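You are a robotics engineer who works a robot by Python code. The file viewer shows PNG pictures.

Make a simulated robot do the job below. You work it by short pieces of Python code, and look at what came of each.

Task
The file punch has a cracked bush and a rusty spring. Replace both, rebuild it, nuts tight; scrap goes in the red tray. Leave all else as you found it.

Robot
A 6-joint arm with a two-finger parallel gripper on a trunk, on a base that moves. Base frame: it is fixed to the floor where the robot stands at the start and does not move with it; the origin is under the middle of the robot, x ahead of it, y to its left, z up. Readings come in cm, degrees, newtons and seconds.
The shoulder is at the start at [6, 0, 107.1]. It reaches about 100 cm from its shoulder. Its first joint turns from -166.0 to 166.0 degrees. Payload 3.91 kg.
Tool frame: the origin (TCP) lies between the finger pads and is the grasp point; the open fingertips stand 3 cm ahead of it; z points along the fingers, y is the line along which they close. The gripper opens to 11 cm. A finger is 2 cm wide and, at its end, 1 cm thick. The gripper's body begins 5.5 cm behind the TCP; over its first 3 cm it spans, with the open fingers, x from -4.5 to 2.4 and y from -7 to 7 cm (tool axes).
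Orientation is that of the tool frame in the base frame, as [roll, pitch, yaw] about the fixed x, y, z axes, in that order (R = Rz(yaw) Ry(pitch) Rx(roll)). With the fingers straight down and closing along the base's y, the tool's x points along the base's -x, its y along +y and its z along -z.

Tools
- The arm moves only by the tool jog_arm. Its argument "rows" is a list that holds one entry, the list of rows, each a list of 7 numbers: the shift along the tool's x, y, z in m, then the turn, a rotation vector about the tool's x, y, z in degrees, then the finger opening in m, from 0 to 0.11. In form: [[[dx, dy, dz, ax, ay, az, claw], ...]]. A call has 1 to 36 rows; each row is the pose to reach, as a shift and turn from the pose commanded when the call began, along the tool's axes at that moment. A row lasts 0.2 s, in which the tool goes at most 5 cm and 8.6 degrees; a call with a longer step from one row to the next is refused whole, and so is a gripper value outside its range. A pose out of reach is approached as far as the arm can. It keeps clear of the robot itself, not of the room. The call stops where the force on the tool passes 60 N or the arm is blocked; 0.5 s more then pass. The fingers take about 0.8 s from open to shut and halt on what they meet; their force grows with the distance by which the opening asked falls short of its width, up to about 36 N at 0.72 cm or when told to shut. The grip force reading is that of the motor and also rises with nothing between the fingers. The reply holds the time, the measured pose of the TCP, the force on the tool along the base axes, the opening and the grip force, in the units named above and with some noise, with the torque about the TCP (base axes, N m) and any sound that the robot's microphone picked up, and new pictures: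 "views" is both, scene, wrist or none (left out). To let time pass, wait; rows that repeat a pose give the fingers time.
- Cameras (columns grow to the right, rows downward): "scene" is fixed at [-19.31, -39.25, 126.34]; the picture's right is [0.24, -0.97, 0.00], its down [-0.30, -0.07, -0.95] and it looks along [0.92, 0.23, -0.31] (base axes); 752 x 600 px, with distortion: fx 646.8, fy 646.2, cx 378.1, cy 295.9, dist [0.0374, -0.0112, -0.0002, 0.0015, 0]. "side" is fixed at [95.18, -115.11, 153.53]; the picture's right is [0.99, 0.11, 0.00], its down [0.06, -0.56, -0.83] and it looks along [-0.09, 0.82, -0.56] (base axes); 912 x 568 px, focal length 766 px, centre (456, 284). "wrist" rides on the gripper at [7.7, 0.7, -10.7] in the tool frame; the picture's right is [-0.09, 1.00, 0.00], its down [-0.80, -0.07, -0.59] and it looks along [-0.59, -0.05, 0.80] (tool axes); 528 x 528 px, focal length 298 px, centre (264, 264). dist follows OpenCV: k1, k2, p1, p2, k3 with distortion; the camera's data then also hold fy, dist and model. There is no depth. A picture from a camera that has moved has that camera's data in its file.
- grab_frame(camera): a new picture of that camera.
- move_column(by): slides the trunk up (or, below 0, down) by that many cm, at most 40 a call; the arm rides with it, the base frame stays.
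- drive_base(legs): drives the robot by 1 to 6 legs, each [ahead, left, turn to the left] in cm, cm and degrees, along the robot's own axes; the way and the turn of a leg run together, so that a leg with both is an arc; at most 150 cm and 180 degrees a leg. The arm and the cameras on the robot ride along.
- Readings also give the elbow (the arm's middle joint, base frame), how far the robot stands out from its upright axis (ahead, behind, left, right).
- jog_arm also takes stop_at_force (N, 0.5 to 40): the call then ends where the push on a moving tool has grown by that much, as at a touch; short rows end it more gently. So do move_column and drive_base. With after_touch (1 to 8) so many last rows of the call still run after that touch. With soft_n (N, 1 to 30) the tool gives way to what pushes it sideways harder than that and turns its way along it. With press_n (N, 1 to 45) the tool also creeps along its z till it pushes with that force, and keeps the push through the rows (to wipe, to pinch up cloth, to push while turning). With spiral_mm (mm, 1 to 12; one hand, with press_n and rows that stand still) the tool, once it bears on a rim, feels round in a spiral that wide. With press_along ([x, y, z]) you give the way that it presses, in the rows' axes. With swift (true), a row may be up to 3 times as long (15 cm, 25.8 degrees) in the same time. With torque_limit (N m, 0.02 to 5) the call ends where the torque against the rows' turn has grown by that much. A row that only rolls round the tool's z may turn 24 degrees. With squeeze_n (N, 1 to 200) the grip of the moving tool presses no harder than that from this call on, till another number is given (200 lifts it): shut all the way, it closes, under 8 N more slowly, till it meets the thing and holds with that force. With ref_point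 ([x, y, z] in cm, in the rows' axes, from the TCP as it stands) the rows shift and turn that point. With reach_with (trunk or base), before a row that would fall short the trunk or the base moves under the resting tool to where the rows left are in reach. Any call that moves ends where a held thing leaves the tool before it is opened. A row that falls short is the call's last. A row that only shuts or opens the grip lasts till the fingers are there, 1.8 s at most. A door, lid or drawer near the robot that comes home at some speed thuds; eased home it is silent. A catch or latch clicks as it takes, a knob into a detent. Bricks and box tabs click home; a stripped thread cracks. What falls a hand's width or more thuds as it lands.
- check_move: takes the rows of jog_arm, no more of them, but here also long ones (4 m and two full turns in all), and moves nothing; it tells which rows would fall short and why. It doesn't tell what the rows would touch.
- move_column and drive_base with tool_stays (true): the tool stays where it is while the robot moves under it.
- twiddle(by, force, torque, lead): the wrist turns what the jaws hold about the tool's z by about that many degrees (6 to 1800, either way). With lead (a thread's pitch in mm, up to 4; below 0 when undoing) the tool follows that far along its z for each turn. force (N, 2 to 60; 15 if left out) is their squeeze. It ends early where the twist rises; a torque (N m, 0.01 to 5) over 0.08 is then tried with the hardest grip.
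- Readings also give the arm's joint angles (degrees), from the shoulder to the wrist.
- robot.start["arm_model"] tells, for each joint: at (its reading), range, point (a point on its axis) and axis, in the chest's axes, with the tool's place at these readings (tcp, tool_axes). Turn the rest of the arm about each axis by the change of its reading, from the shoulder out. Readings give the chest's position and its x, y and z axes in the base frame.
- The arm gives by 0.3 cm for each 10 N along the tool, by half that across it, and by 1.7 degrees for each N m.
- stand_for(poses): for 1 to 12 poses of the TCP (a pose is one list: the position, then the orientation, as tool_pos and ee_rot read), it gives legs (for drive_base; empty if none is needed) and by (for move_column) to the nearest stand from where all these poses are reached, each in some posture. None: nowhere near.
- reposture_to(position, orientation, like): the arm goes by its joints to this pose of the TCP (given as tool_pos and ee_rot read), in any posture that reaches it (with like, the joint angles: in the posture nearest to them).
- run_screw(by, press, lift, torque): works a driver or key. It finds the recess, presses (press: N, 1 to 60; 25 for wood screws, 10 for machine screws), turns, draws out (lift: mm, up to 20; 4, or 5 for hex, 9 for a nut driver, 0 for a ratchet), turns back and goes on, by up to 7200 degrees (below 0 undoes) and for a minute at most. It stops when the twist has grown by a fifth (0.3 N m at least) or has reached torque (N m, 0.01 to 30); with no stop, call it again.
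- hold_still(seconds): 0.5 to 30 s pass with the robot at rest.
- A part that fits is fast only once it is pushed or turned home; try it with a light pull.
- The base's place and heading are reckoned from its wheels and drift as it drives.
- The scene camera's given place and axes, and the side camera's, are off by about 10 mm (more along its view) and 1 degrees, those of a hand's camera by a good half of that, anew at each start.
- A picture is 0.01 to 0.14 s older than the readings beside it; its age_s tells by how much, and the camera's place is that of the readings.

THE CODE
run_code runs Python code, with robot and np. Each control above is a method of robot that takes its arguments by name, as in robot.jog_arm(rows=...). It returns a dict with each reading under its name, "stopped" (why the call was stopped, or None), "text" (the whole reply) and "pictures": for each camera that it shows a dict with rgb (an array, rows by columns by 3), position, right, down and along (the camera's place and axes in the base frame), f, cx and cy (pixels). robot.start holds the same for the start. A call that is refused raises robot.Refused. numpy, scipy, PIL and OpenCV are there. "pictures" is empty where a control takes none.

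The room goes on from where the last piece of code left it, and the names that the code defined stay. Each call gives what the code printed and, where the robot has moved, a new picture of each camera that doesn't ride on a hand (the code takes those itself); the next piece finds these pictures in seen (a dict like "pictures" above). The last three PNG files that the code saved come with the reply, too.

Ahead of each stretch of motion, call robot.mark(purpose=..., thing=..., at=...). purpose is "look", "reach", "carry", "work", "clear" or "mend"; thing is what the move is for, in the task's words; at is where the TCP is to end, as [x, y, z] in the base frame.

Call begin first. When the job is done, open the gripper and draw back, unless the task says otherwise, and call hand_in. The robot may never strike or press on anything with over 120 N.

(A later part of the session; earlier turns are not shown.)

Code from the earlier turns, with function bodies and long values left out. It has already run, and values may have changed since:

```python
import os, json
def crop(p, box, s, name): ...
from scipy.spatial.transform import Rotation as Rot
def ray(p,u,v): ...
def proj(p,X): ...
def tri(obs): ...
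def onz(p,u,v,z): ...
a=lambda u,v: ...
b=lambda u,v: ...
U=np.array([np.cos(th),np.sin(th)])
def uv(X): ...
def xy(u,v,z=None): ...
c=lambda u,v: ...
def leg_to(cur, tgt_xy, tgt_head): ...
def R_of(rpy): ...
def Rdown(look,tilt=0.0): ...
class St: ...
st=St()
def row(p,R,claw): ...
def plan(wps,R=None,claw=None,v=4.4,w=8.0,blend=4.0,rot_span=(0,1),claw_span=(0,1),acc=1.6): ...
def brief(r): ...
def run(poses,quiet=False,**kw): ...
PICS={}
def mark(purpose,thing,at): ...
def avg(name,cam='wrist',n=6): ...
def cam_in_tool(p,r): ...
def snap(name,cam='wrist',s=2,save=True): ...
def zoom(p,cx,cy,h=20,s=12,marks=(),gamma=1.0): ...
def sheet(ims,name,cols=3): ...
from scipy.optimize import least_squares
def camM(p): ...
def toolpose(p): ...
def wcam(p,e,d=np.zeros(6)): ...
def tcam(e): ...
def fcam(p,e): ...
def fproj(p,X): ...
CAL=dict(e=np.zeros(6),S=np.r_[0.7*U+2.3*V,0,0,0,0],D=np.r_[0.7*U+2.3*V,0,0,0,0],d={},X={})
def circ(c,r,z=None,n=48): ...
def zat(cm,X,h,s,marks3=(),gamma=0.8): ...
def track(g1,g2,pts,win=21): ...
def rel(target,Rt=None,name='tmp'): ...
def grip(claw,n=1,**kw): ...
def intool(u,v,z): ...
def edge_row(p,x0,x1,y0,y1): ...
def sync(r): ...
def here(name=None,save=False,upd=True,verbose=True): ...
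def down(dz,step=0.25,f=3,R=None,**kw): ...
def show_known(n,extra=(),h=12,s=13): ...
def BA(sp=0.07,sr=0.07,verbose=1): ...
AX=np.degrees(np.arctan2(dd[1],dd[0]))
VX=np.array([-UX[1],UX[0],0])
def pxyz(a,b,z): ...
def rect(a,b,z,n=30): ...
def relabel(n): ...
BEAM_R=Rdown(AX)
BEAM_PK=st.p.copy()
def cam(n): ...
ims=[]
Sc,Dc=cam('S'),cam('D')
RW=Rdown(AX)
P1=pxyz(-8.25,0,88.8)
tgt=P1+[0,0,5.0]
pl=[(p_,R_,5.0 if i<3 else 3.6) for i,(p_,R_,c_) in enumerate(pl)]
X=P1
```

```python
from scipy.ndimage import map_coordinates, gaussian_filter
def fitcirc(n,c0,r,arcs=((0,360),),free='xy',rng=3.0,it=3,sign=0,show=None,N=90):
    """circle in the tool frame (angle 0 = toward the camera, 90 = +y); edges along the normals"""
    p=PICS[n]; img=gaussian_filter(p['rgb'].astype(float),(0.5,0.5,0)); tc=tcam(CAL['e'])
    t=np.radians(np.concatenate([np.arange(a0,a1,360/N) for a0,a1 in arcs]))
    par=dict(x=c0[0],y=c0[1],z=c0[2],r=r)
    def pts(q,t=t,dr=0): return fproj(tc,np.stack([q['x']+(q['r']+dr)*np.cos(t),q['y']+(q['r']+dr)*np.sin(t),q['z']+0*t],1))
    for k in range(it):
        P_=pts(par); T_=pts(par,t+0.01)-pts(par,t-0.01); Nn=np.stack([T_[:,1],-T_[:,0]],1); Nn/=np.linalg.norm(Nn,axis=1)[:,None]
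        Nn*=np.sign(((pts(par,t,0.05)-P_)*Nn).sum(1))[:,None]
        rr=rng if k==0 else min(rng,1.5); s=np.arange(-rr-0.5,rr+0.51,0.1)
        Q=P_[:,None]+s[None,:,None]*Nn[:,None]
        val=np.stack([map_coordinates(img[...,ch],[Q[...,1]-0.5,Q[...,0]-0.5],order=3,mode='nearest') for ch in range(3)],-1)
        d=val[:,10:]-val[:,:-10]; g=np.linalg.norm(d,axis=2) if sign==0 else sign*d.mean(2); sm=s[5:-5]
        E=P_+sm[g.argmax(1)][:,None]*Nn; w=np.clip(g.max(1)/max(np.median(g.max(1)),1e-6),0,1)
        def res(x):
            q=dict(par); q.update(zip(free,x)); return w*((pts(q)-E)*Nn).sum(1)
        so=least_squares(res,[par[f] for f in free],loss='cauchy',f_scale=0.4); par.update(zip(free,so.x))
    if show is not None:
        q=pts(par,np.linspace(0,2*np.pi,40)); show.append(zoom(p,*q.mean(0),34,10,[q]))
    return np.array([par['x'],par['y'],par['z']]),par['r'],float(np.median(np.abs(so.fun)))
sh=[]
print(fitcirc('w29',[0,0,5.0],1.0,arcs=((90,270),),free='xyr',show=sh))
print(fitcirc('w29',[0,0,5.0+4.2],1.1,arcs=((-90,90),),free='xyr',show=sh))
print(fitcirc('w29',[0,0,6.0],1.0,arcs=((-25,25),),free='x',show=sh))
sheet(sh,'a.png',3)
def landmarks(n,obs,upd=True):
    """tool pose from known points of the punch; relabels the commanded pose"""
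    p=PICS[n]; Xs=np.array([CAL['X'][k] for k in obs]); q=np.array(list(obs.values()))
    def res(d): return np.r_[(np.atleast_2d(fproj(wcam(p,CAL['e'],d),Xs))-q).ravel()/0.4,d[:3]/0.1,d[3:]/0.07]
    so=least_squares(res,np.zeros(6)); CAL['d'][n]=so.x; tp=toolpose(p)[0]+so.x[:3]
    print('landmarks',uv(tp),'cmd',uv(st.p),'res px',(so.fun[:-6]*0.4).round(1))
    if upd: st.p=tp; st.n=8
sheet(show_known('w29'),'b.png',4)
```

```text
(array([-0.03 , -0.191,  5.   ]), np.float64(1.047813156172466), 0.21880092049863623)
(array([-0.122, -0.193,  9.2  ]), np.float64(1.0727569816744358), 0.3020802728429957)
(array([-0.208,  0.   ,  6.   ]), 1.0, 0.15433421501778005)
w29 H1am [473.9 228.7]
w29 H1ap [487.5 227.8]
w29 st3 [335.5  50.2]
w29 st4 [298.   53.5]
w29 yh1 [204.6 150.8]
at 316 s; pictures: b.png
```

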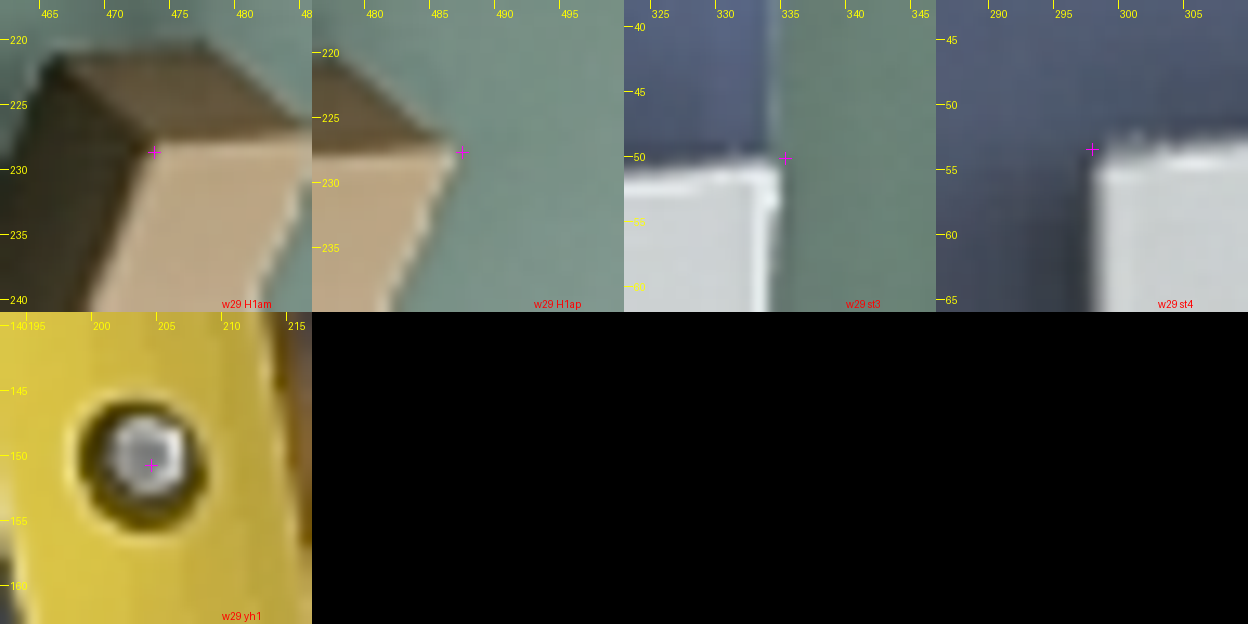

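```python
landmarks('w29',{'H1am':(473.6,228.0),'H1ap':(486.9,227.1),'st3':(335.1,50.4),'st4':(298.0,54.2),'yh1':(204.0,150.9)})
dz=st.p[2]-88.8
h,_,_=fitcirc('w29',[-0.1,-0.19,dz+0.08],1.0,arcs=((90,270),),free='xy'); f_,rr,_=fitcirc('w29',[-0.1,-0.19,st.p[2]-84.55],1.07,arcs=((-90,90),),free='xyr'); print(h,f_,rr)
ST1=st.p+st.R.apply((h+f_)/2); ST1[2]=0; print(uv(ST1),uv(P1))
r=run(plan([ST1+[0,0,90.5]],RW,v=1.6)); here('w30')
sh=[]; print(fitcirc('w30',[0,0,1.78],1.0,arcs=((90,270),),free='xyr',show=sh),fitcirc('w30',[0,0,5.95],1.07,arcs=((-90,90),),free='xyr',show=sh))
sheet(sh,'a.png',2)
```

```text
landmarks [14.329 16.189 93.776] cmd [14.43  16.185 93.767] res px [-0.2  0.4  0.1  0.3 -0.1  0.  -0.3 -0.4  0.6 -0. ]
[-0.116 -0.175  5.056] [-0.122 -0.199  9.226] 1.0638960396195078
[14.449 16.006  0.   ] [14.486 16.167 88.8  ]
t 317.6 uvz [14.495 16.027 90.45 ] rot [-179.9, 0.1, 146.5] F [0.2, 0.3, 0.1] M [0.04, 0.02, 0.02] open 3.6 grip 0.0 stop: None {"joints allow a turn about the tool's z of": [280.0, -50.0], 'stops so far': 1}
pic [14.524 15.988 90.65 ] read [14.495 16.027 90.45 ] cmd [14.449 16.006 90.5  ] rot err [-0.014  0.011  0.114]
(array([0.135, 0.03 , 1.78 ]), np.float64(1.0292582477528547), 0.2411117683333177) (array([-0.293,  0.009,  5.95 ]), np.float64(1.1625130144775), 0.10449186874150647)
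at 318 s; pictures: scene, side, a.png
```

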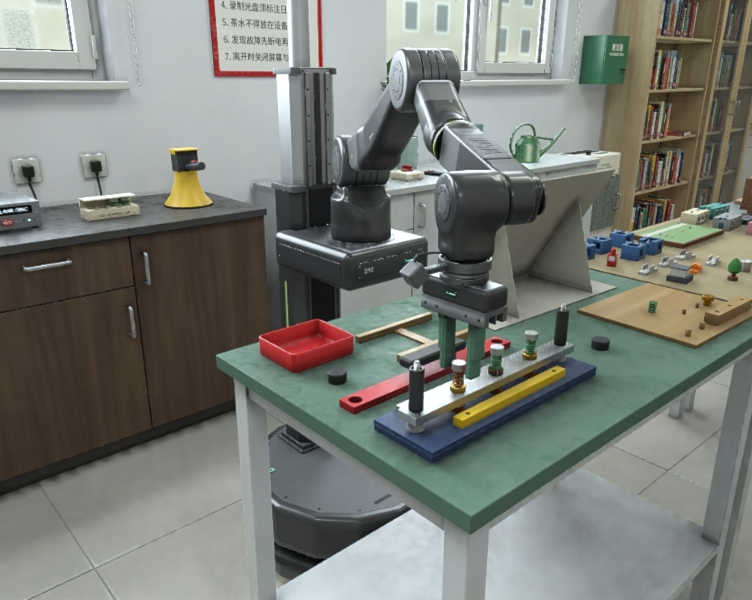

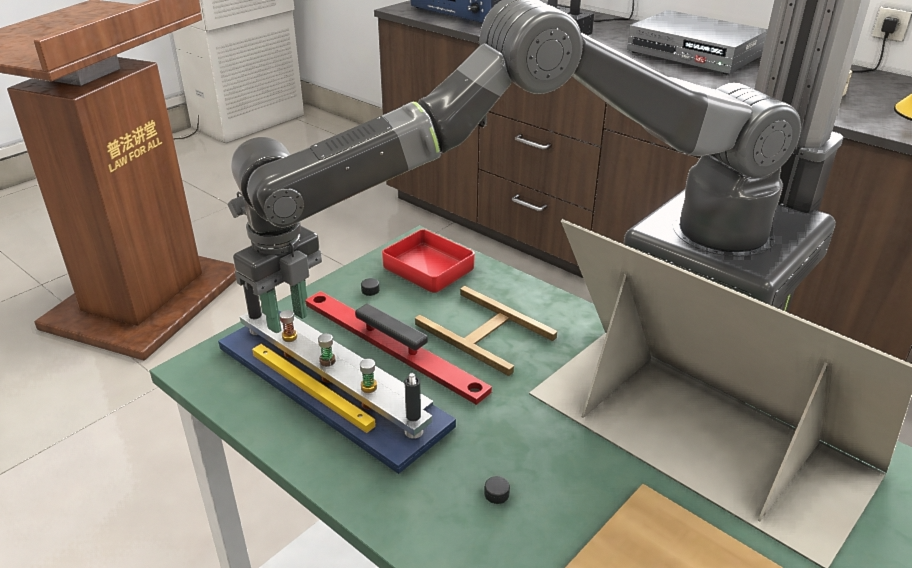

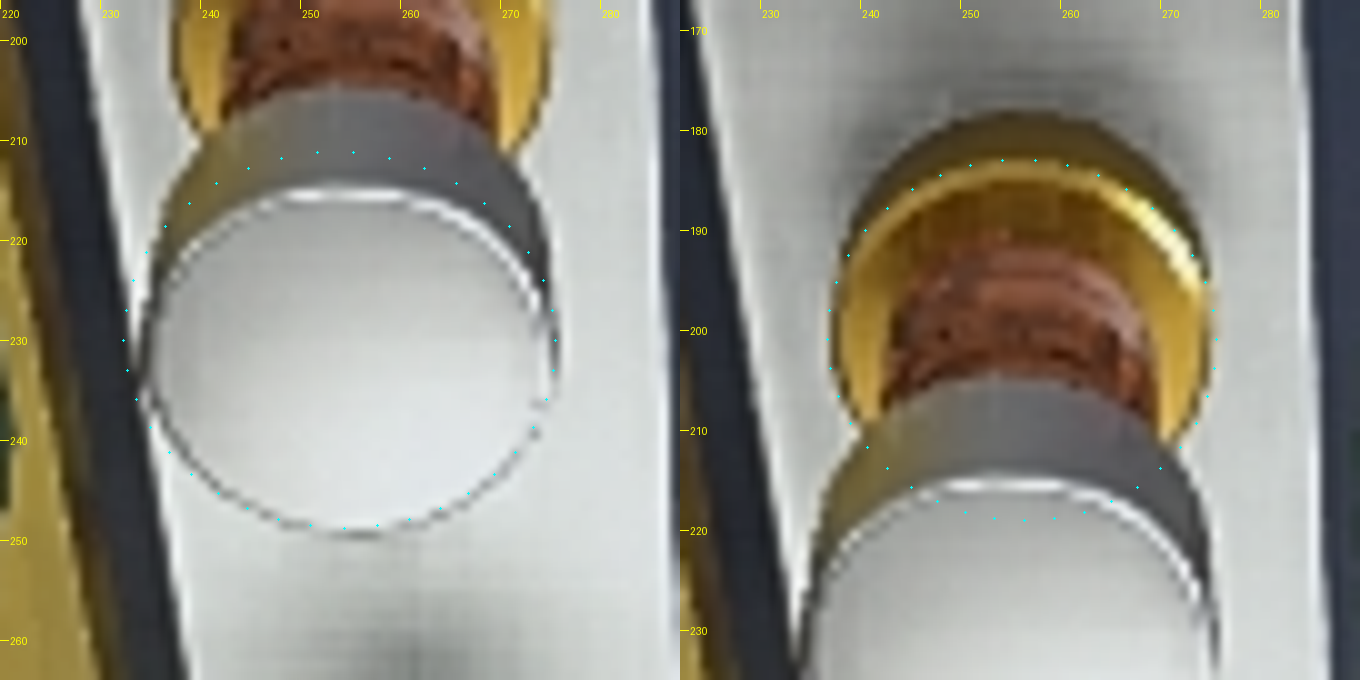

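```python
tc=tcam(CAL['e'])
print(fproj(tc,[[-1,0,1.75],[1,0,2.75],[0,-1,1.85],[0,1,1.85],[1.05,0,5.95]]))
r=grip(0.0,squeeze_n=20); here('w31')
PIN1_CMD=st.p.copy()
mark('carry','pin with the rusty spring',xy(80.6,9,88))
zs=[0.3,0.8,1.5,2.4,3.4,4.4,5.3,6.0,6.4]
r=run([(st.p+[0,0,z],st.R,0.0) for z in zs]); here('w32',True)
Dn=avg('Dx','side',3); Sn=avg('Sx','scene',3)
sheet([zoom(cam('w32'),255,205,50,7,gamma=0.8),zoom(cam('w31'),255,205,50,7,gamma=0.8),zoom(Sn,459,350,50,7),zoom(Dn,285,305,50,7)],'a.png',2)
```

```text
[[255.675 250.879]
 [252.145 205.332]
 [233.122 233.997]
 [274.44  231.105]
 [253.808 179.995]]
t 319.1 uvz [14.464 16.054 90.41 ] rot [-179.9, 0.1, 146.5] F [0.5, 0.3, -0.4] M [0.0, 0.0, -0.01] open 1.84 grip 17.8 stop: None {'mean force': [-0.05, -0.02, 0.14], "joints allow a turn about the tool's z of": [280.0, -50.0], 'stops so far': 1}
pic [14.505 16.008 90.604] read [14.464 16.054 90.41 ] cmd [14.461 16.006 90.51 ] rot err [-0.026 -0.02   0.09 ]
t 321.1 uvz [14.442 16.087 96.94 ] rot [-180.0, 0.1, 146.5] F [-0.6, -0.8, -0.3] M [-0.01, -0.01, 0.01] open 1.84 grip 17.7 stop: None {"joints allow a turn about the tool's z of": [280.0, -50.0], 'stops so far': 1}
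pic [14.558 16.095 96.916] read [14.442 16.087 96.94 ] cmd [14.466 16.011 96.909] rot err [ 0.111 -0.044  0.042]
at 321 s; pictures: scene, side, w32.png, a.png
```

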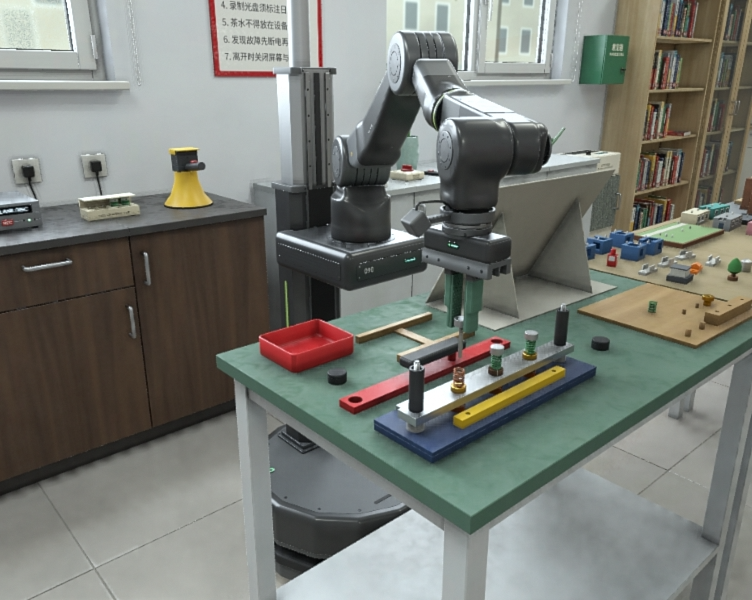

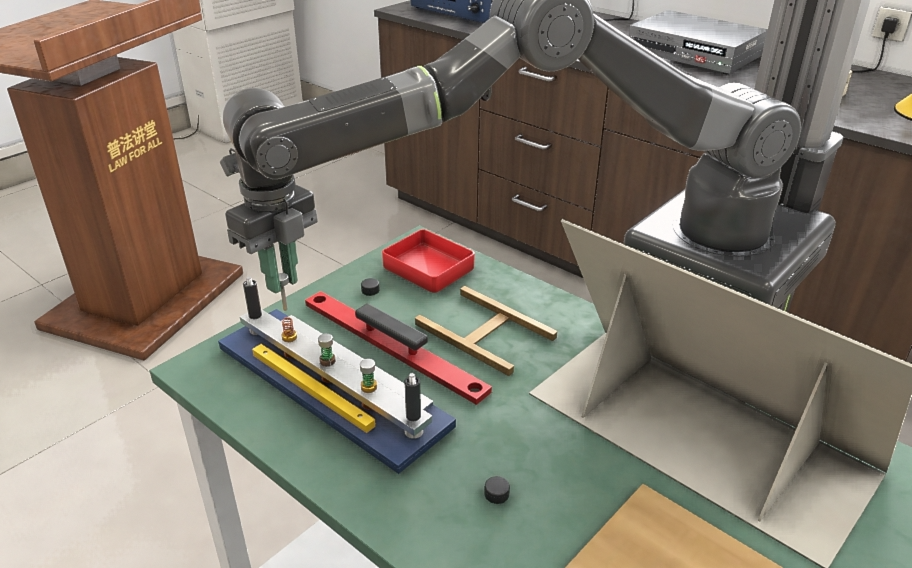

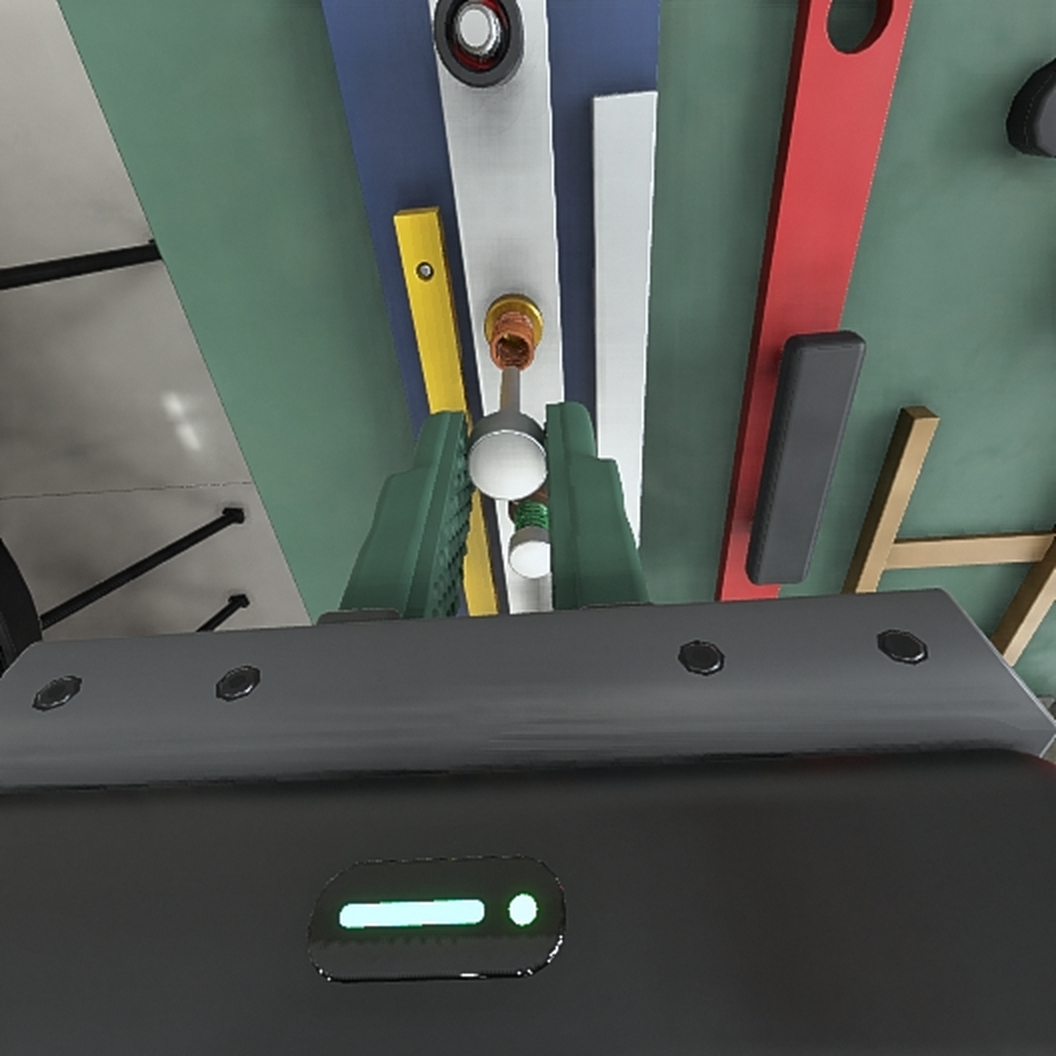

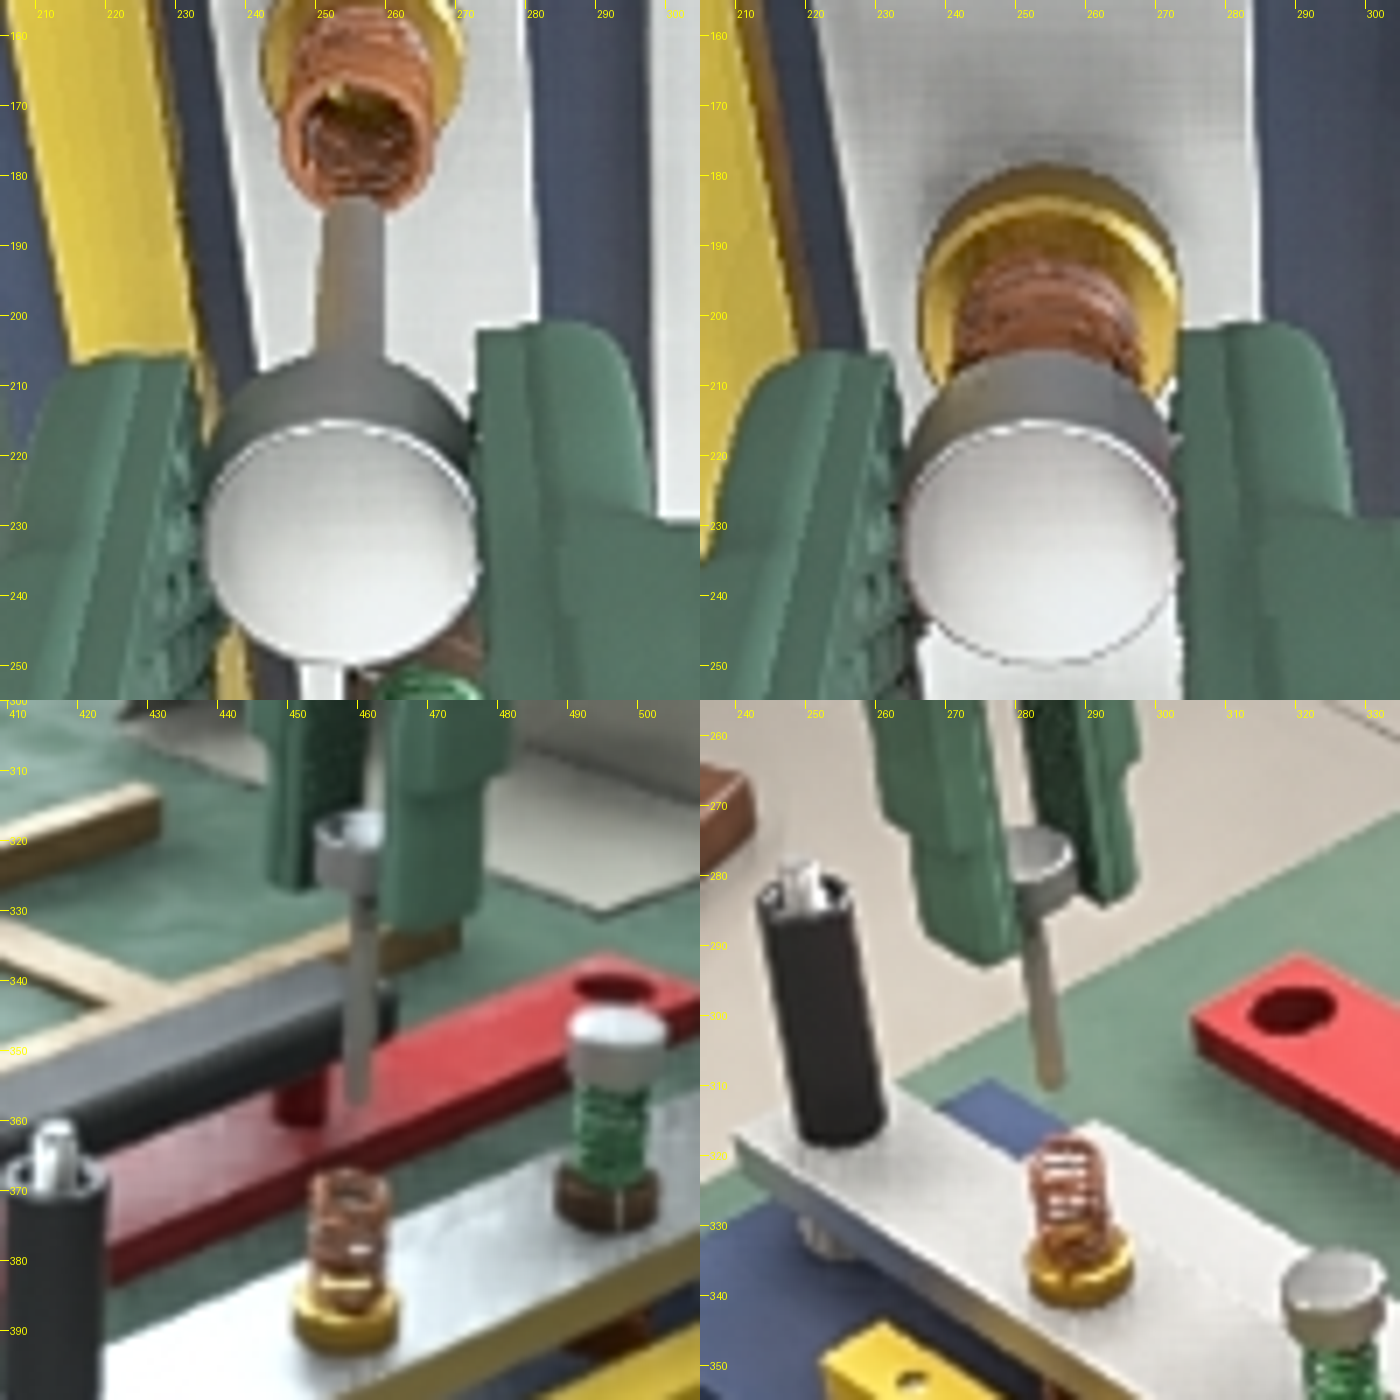

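```python
tip,e=tri([(cam('Sx'),(459.8,357.3)),(cam('Dx'),(285.0,309.5))]); print('tip',uv(tip),e,'in tool',st.R.inv().apply(tip-st.p), intool(255.4,182.7,7.4))
top,e=tri([(cam('D'),(561.8,219.6)),(cam('w5'),(153.5,264.5)),(cam('S'),(486,189))]); print('easel top',uv(top),e)
print('easel top along',[uv(onz(cam('D'),912,364,top[2])),uv(onz(cam('S'),613,170,top[2])),uv(onz(cam('w5'),385,288,top[2]))])
fs=sorted(os.listdir('pics')); print([f for f in fs if 'side.png' in f])
for f in fs:
    if f.endswith('side.json'): pass
print(open('pics/'+[f for f in fs if f.endswith('side.json')][-1]).read()[:400])
AM=robot.start['arm_model']
def fk(q,chest_p,chest_A):
    pts=[np.array(p_,float) for p_ in AM['point']]+[np.array(AM['tcp'],float)]; ax=[np.array(a_,float) for a_ in AM['axis']]
    for j in range(7):
        if np.linalg.norm(ax[j])<0.5: continue
        Rj=Rot.from_rotvec(ax[j]/np.linalg.norm(ax[j])*(q[j]-AM['at'][j]),degrees=True)
        for k in range(j+1,8): pts[k]=pts[j]+Rj.apply(pts[k]-pts[j])
        for k in range(j+1,7): ax[k]=Rj.apply(ax[k])
    A=np.array(chest_A); return np.array(chest_p)+np.array(pts)@A, np.array(ax)@A
r_=PICS['w16']['r']; P_,Ax=fk(r_['joint angles'],r_['chest position'],st.last['chest axes'])
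print(np.array([uv(q) for q in P_])); print(fproj(cam('D'),P_[[1,3,4,5,7]]))
# lower outline of the arm in the side picture taken at the far nut
Dc=cam('D'); sh_,el,wr=P_[1],P_[3],P_[5]; h_=(wr-sh_)*[1,1,0]; h_/=np.linalg.norm(h_); nrm=np.cross(h_,[0,0,1])
for q in ((690,160),(600,125),(550,108),(510,122),(470,108),(437,132),(400,146),(350,150),(270,156),(510,27),(350,93)):
    o,d=ray(Dc,*q); X=o+d*((sh_-o)@nrm)/(d@nrm); print(q,'s',round((X-sh_)@h_,1),'z',round(X[2],1),'cos',round(np.sqrt(1-d[2]**2),2))
print('elbow s,z',(el-sh_)@h_,el[2],'wrist',(wr-sh_)@h_,wr[2],'p5',(P_[4]-sh_)@h_,P_[4][2])
```

```text
tip [14.42  16.008 89.666] [0.03, 0.03] in tool [ 0.053 -0.02   7.247] [ 0.322 -0.012  7.4  ]
easel top [ 44.846  38.234 106.48 ] [0.06, 0.08, 0.05]
easel top along [array([ 86.013,  37.663, 106.48 ]), array([ 84.438,  36.391, 106.48 ]), array([ 67.669,  37.711, 106.48 ])]
['000_side.png', '001_side.png', '003_side.png', '006_side.png', '008_side.png', '011_side.png', '014_side.png', '017_side.png', '021_side.png', '031_side.png', '033_side.png', '034_side.png', '035_side.png', '036_side.png', '050_side.png', '055_side.png', '060_side.png', '063_side.png', '064_side.png', '065_side.png', '069_side.png', '072_side.png', '073_side.png', '074_side.png', '078_side.png', '081_side.png', '082_side.png', '083_side.png', '087_side.png', '090_side.png', '094_side.png', '097_side.png', '099_side.png', '102_side.png', '105_side.png', '109_side.png', '110_side.png', '111_side.png', '115_side.png', '121_side.png', '126_side.png', '131_side.png', '134_side.png', '135_side.png', '136_side.png', '140_side.png', '145_side.png', '148_side.png', '149_side.png', '150_side.png', '151_side.png', '152_side.png', '158_side.png', '161_side.png', '164_side.png', '169_side.png', '170_side.png',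 '171_side.png', '175_side.png']
{"position": [95.18, -115.11, 153.53], "right": [0.9935, 0.1139, 0.0], "down": [0.0642, -0.5603, -0.8258], "along": [-0.094, 0.8204, -0.564], "f": 766.3, "cx": 456.0, "cy": 284.0, "age_s": 0.039}
[[ 49.82   80.202  89.028]
 [ 49.786  80.179 107.028]
 [ 43.558  69.162 109.485]
 [ 29.477  44.266 120.13 ]
 [ 23.69   34.009 115.762]
 [  5.993  15.933 117.069]
 [  5.996  15.927 110.069]
 [  5.999  15.903  96.569]]
[[744.407 129.881]
 [501.351  74.1  ]
 [416.231 116.059]
 [217.906 110.204]
 [241.792 247.543]]
(690, 160) s 8.5 z 102.8 cos 0.92
(600, 125) s 24.5 z 110.1 cos 0.93
(550, 108) s 32.6 z 113.4 cos 0.93
(510, 122) s 38.4 z 111.9 cos 0.93
(470, 108) s 44.4 z 114.5 cos 0.93
(437, 132) s 49.1 z 111.4 cos 0.92
(400, 146) s 54.4 z 109.8 cos 0.92
(350, 150) s 61.4 z 109.9 cos 0.91
(270, 156) s 72.1 z 110.1 cos 0.91
(510, 27) s 39.1 z 125.2 cos 0.96
(350, 93) s 60.8 z 117.9 cos 0.94
elbow s,z 41.114191605961175 120.1296540375944 wrist 77.75228259322908 117.06941440769282 p5 52.84911092403601 115.76165508055249
at 321 s; pictures: none, as the robot has not moved
```

```python
EA=np.array([xy(44.85,38.23,106.5),xy(86.3,37.2,106.5)])
def ik_pts(X,R,chest=None):
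    chest=np.array(st.last['chest position']) if chest is None else np.array(chest); A=st.last['chest axes']
    W=np.array(X)-20.5*R.apply([0,0,1]); q0=np.array(st.last['joint angles'],float)
    def res(x):
        q=q0.copy(); q[[0,1,3]]=x; q[4]=0; return fk(q,chest,A)[0][5]-W
    so=least_squares(res,np.clip(q0[[0,1,3]],[-160,-80,3],[160,110,150]),bounds=([-164,-84,2],[164,118,152])); q=q0.copy(); q[[0,1,3]]=so.x; q[4]=0
    P_,Ax=fk(q,chest,A); return P_,Ax,np.linalg.norm(so.fun),so.x
def seg_d(a0,a1,b0,b1):
    A_=a0+np.linspace(0,1,40)[:,None]*(a1-a0); d=b1-b0; t=np.clip((A_-b0)@d/(d@d),0,1); return np.linalg.norm(A_-(b0+t[:,None]*d),axis=1).min()
def clearance(X,R,chest=None):
    P_,Ax,err,q=ik_pts(X,R,chest); end=P_[4]+Ax[4]*((P_[5]-P_[4])@Ax[4])
    return round(min(seg_d(P_[1],P_[3],*EA)-5.5,seg_d(P_[3],P_[3],*EA)-6.5,seg_d(P_[3],P_[4],*EA)-4.2,seg_d(P_[4],end,*EA)-4.2),1),round(err,2),round(q[2],1)
Sc=cam('S'); zb=CAL['X']['Bm'][2]; print(zb)
for n,s in {'spring':c(553,733),'peg1':c(744,739),'peg2':c(822,702),'bush':c(884,690),'rack0':c(940,812)}.items(): print(n,uv(onz(Sc,*s,zb)))
for z in (82.4,82.6,82.8): print(z,[uv(onz(Sc,*c(*s),z)) for s in ((942,727),(1018,691),(945,757))])
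ch=np.array(st.last['chest position'])
for du in (0,6,12):
  for dzz in ((0,5.3) if du==0 else (5.3,)):
    cc=ch+np.r_[du*U,dzz]
    print(du,dzz,{n:clearance(X,RW,cc) for n,X in {'rack':xy(80.6,9,88),'spring':xy(75.7,19,85),'bush':xy(88.5,14.4,84.8),'st1':xy(14.45,16,88.5),'st2':xy(22.7,16.2,87.6),'parkB':xy(53,17,83)}.items()})
```

```text
80.69556749813505
spring [75.543 19.212 80.696]
peg1 [79.804 14.843 80.696]
peg2 [85.451 14.839 80.696]
bush [88.3   14.029 80.696]
rack0 [77.859  7.759 80.696]
82.4 [array([80.97 ,  9.296, 82.4  ]), array([86.446,  9.2  , 82.4  ]), array([78.195,  8.032, 82.4  ])]
82.6 [array([80.382,  9.081, 82.6  ]), array([85.833,  8.985, 82.6  ]), array([77.62 ,  7.822, 82.6  ])]
82.8 [array([79.794,  8.865, 82.8  ]), array([85.22,  8.77, 82.8 ]), array([77.045,  7.613, 82.8  ])]
0 0 {'rack': (np.float64(1.8), np.float64(0.0), np.float64(13.0)), 'spring': (np.float64(3.6), np.float64(0.0), np.float64(53.3)), 'bush': (np.float64(-0.5), np.float64(0.0), np.float64(19.7)), 'st1': (np.float64(13.8), np.float64(0.0), np.float64(32.6)), 'st2': (np.float64(10.8), np.float64(0.0), np.float64(45.0)), 'parkB': (np.float64(5.5), np.float64(0.0), np.float64(61.0))}
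0 5.3 {'rack': (np.float64(3.2), np.float64(0.0), np.float64(12.5)), 'spring': (np.float64(4.6), np.float64(0.0), np.float64(52.4)), 'bush': (np.float64(0.7), np.float64(0.0), np.float64(18.1)), 'st1': (np.float64(15.0), np.float64(0.0), np.float64(32.4)), 'st2': (np.float64(12.3), np.float64(0.0), np.float64(44.6)), 'parkB': (np.float64(6.7), np.float64(0.0), np.float64(59.8))}
6 5.3 {'rack': (np.float64(5.5), np.float64(0.0), np.float64(23.8)), 'spring': (np.float64(5.3), np.float64(0.0), np.float64(57.7)), 'bush': (np.float64(3.2), np.float64(0.0), np.float64(30.6)), 'st1': (np.float64(11.8), np.float64(0.0), np.float64(19.5)), 'st2': (np.float64(10.0), np.float64(0.0), np.float64(36.6)), 'parkB': (np.float64(7.0), np.float64(0.0), np.float64(59.8))}
12 5.3 {'rack': (np.float64(7.1), np.float64(0.0), np.float64(30.9)), 'spring': (np.float64(6.0), np.float64(0.0), np.float64(61.6)), 'bush': (np.float64(4.7), np.float64(0.0), np.float64(39.2)), 'st1': (np.float64(6.0), np.float64(0.77), np.float64(2.0)), 'st2': (np.float64(7.2), np.float64(0.0), np.float64(25.6)), 'parkB': (np.float64(7.2), np.float64(0.0), np.float64(58.5))}
at 321 s; pictures: none, as the robot has not moved
```

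```python
PIN_TIP=np.array([0.05,-0.02,7.3])
RACK=xy(80.5,9.1,82.55)
mark('carry','pin with the rusty spring',RACK+[0,0,5.5])
r=robot.move_column(by=5.0); sync(r); brief(r); print(r['trunk travel left (down, up)'])
r=robot.drive_base(legs=[[0,6.5,0]]); sync(r); brief(r); print(uv(r['chest position']),r['robot x, y, heading'])
here('w33',True)
```

```text
t 322.3 uvz [ 14.395  16.067 101.75 ] rot [-179.9, 0.1, 146.5] F [-0.5, -0.3, 0.3] M [-0.02, 0.0, -0.02] open 1.84 grip 17.7 stop: None {'stops so far': 1}
[-53.6, 0.4]
t 323.7 uvz [ 21.166  16.216 101.9  ] rot [-179.9, 0.1, 146.5] F [-1.0, 0.2, -1.0] M [0.02, 0.04, -0.02] open 1.84 grip 17.7 stop: None {'stops so far': 1}
[ 56.336  86.352 112.22 ] [137.17, 3.97, -124.0]
pic [ 21.252  16.167 101.913] read [ 21.166  16.216 101.9  ] cmd [ 21.166  16.216 101.9  ] rot err [0.214 0.032 0.197]
at 324 s; pictures: scene, side, w33.png
```

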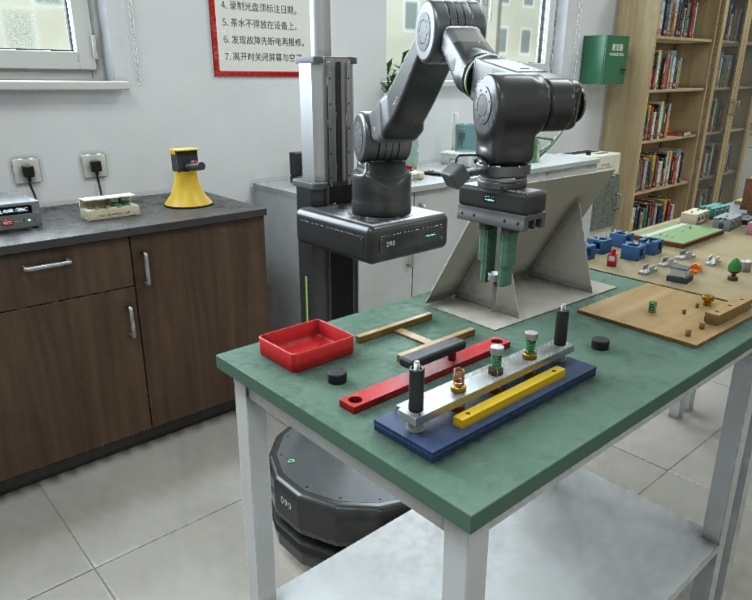

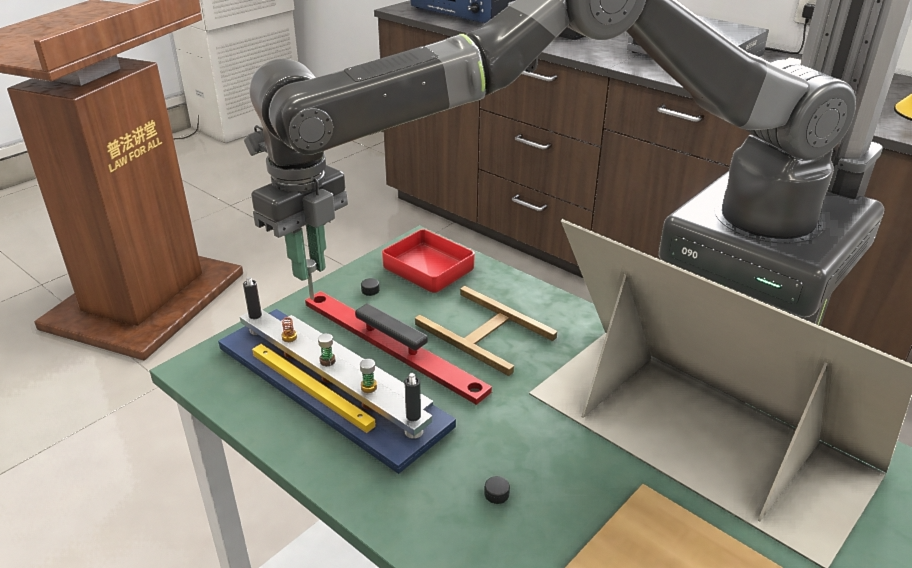

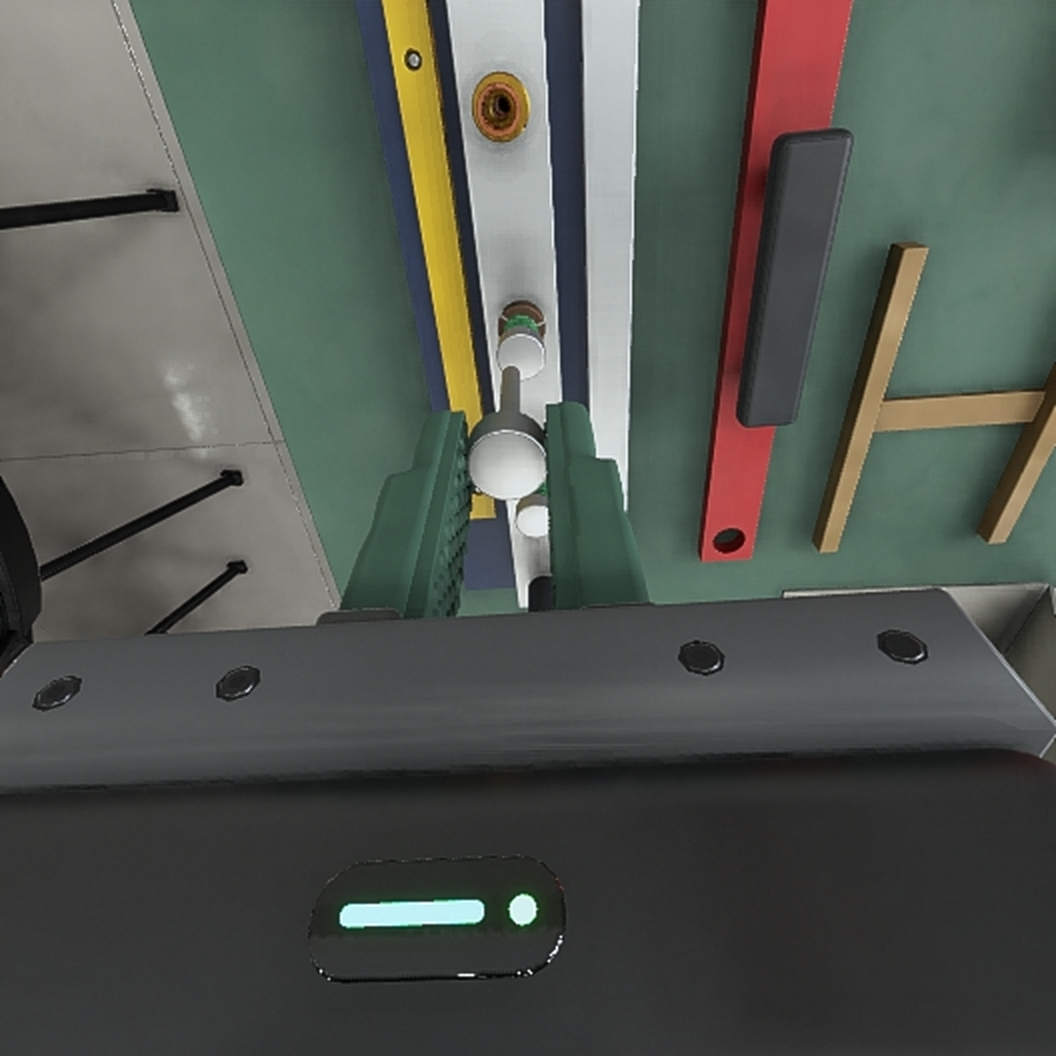

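```python
ims=show_known('w33'); sheet(ims,'a.png',4)
sheet([zoom(cam('w33'),250,53,22,16,gamma=0.8),zoom(cam('w33'),261,168,22,16,gamma=0.8)],'b.png',2)
tgt=xy(74,10.5,99)
pl=plan([xy(50,14,102),tgt],RW,blend=10,v=4.6)
print(len(pl),robot.check_move(rows=[[row(*q) for q in pl]])['text'],[clearance(q[0],q[1])[0] for q in pl[::3]])
r=run(pl); here('w34',True)
```

```text
w33 H1am [451.5 124.4]
w33 H1ap [463.9 123.4]
w33 H1bm [408.9 276.5]
w33 H1bp [418.1 276. ]
w33 H2bm [493. 272.]
w33 H2bp [502.  271.6]
w33 bBm [232.4 294.9]
w33 bBp [311.7 290.2]
w33 st1 [312.5 270.9]
w33 st2 [295.3 271.8]
w33 yh1 [205.9  28.4]
w33 yh2 [238.5 244.9]
15 every row is in reach [np.float64(17.2), np.float64(17.9), np.float64(18.6), np.float64(17.8), np.float64(15.5)]
t 327.7 uvz [73.851 10.384 98.86 ] rot [-179.9, 0.0, 146.5] F [-0.9, -0.9, -0.1] M [-0.02, 0.02, -0.03] open 1.84 grip 17.4 stop: None {"joints allow a turn about the tool's z of": [240.0, -100.0], 'stops so far': 1}
pic [73.93  10.407 98.961] read [73.851 10.384 98.86 ] cmd [74.  10.5 99. ] rot err [0.082 0.11  0.055]
at 328 s; pictures: scene, side, a.png, b.png, w34.png
```

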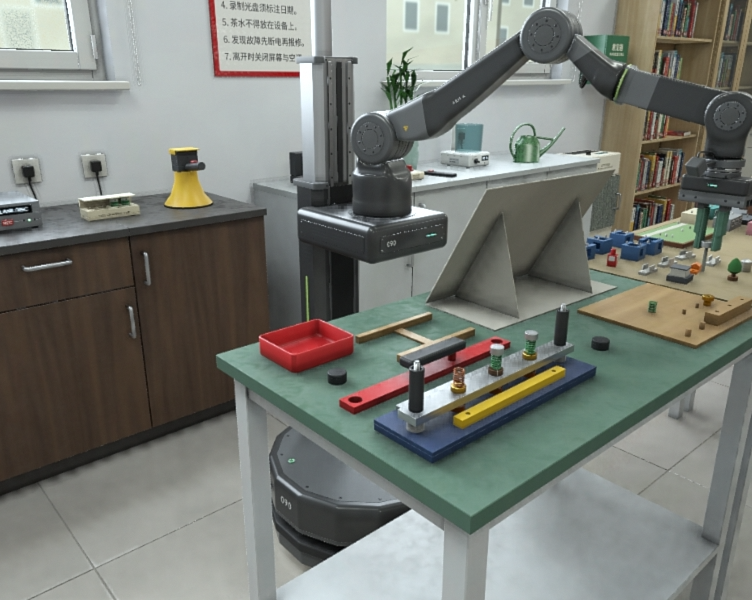

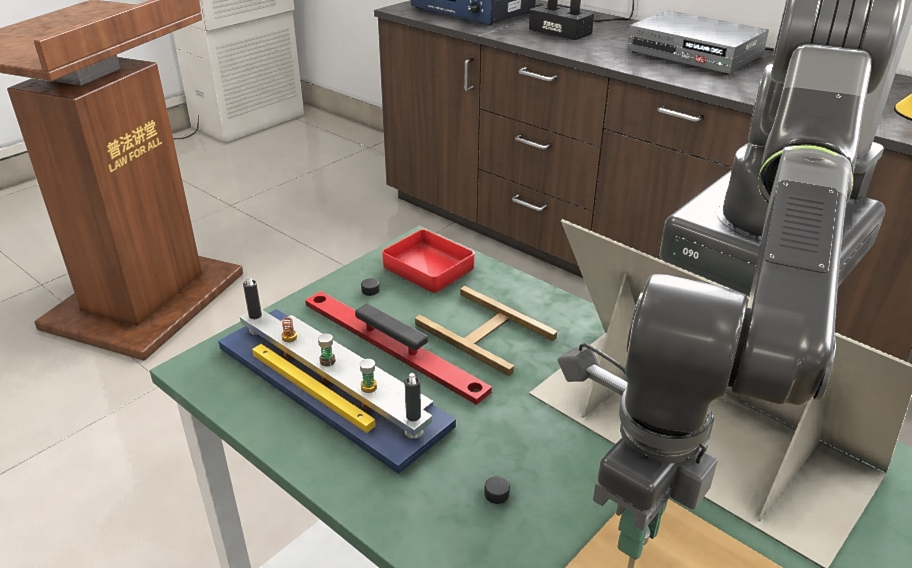

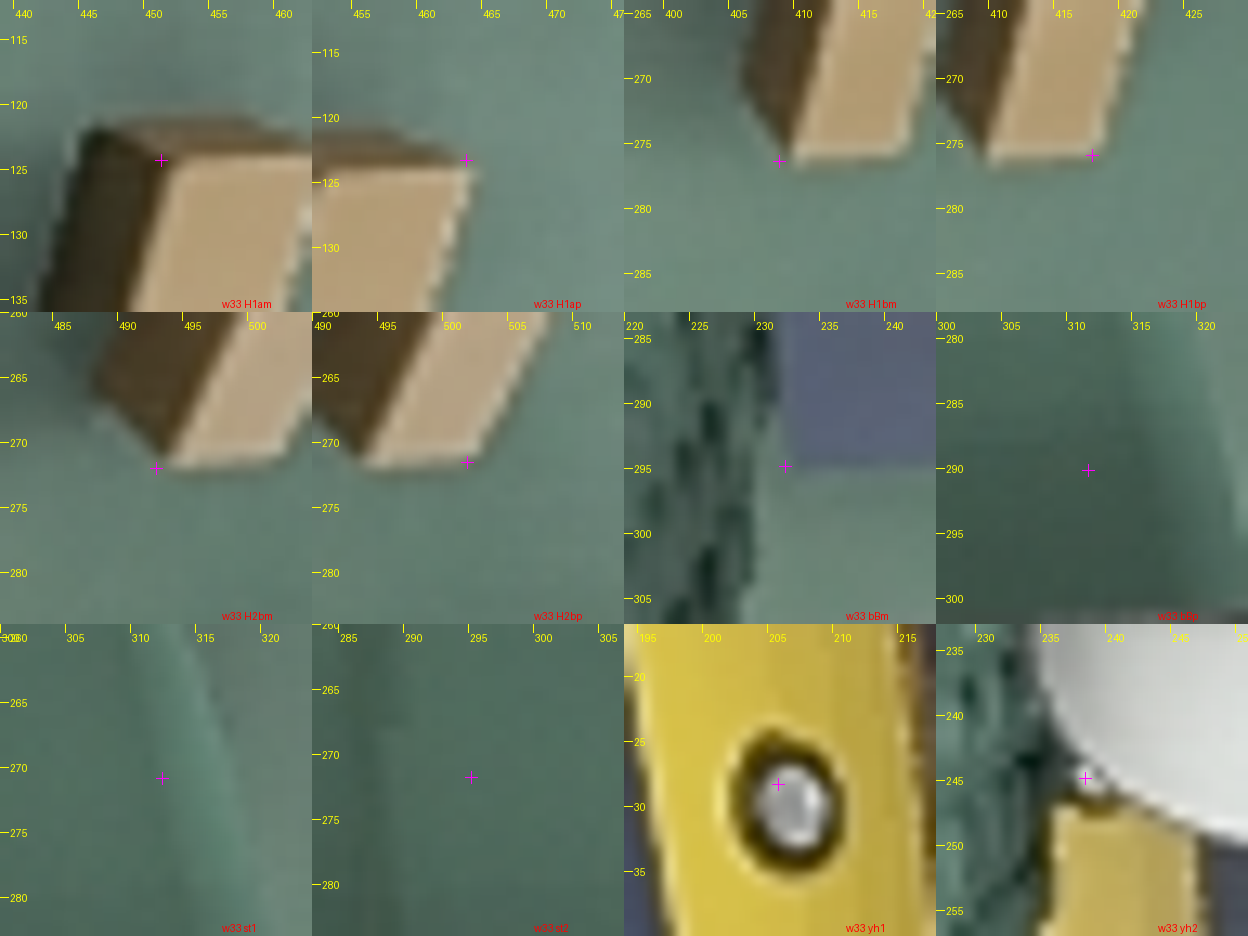

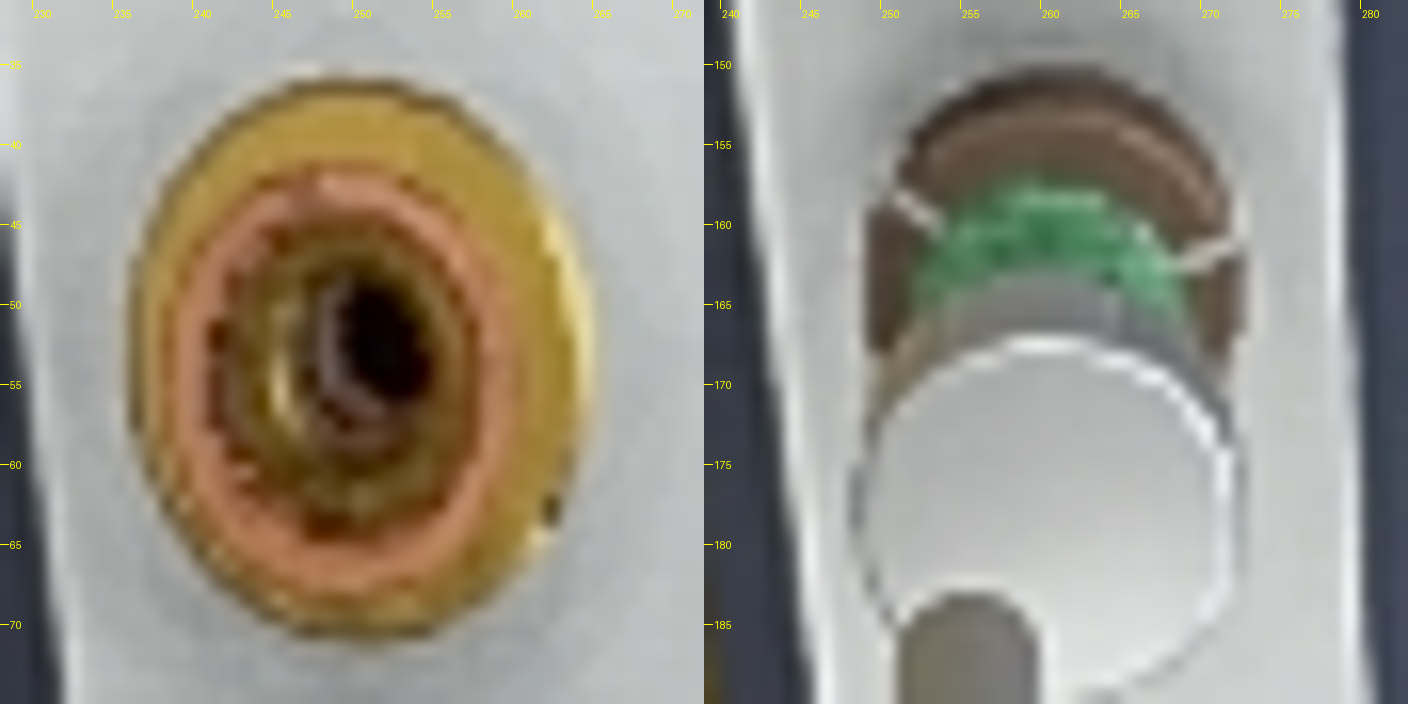

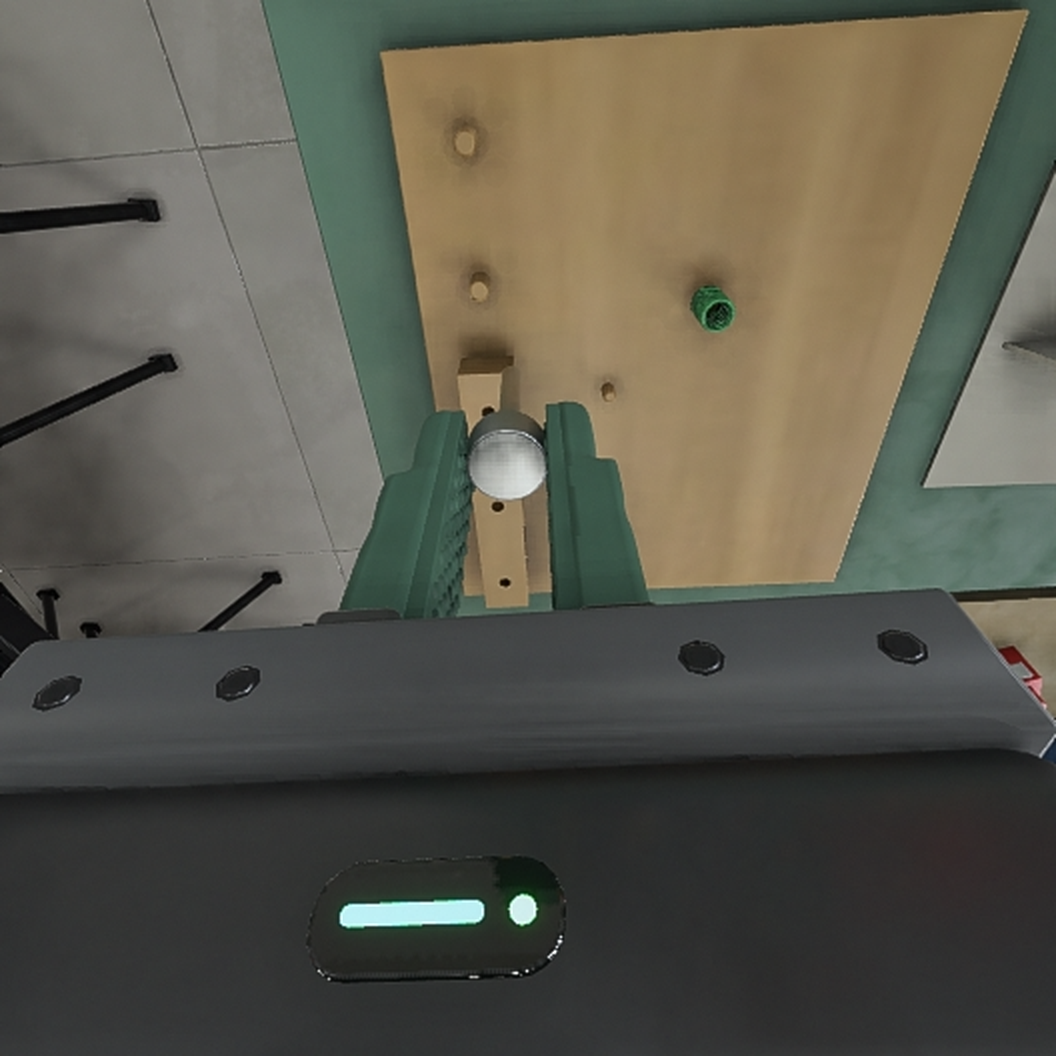

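```python
c34=cam('w34'); Sn=avg('Sx','scene',4)
sheet([zoom(c34,248,195,20,11,gamma=0.9),zoom(c34,249,254,12,18),zoom(c34,252,292,14,15),zoom(c34,356,155,20,11),zoom(c34,195,30,12,18),zoom(c34,510,10,12,18),zoom(c34,233,71,12,18),zoom(Sn,708,255,20,11),zoom(Sn,725,308,27,8)],'a.png',3)
```

```text
at 328 s; pictures: a.png
```

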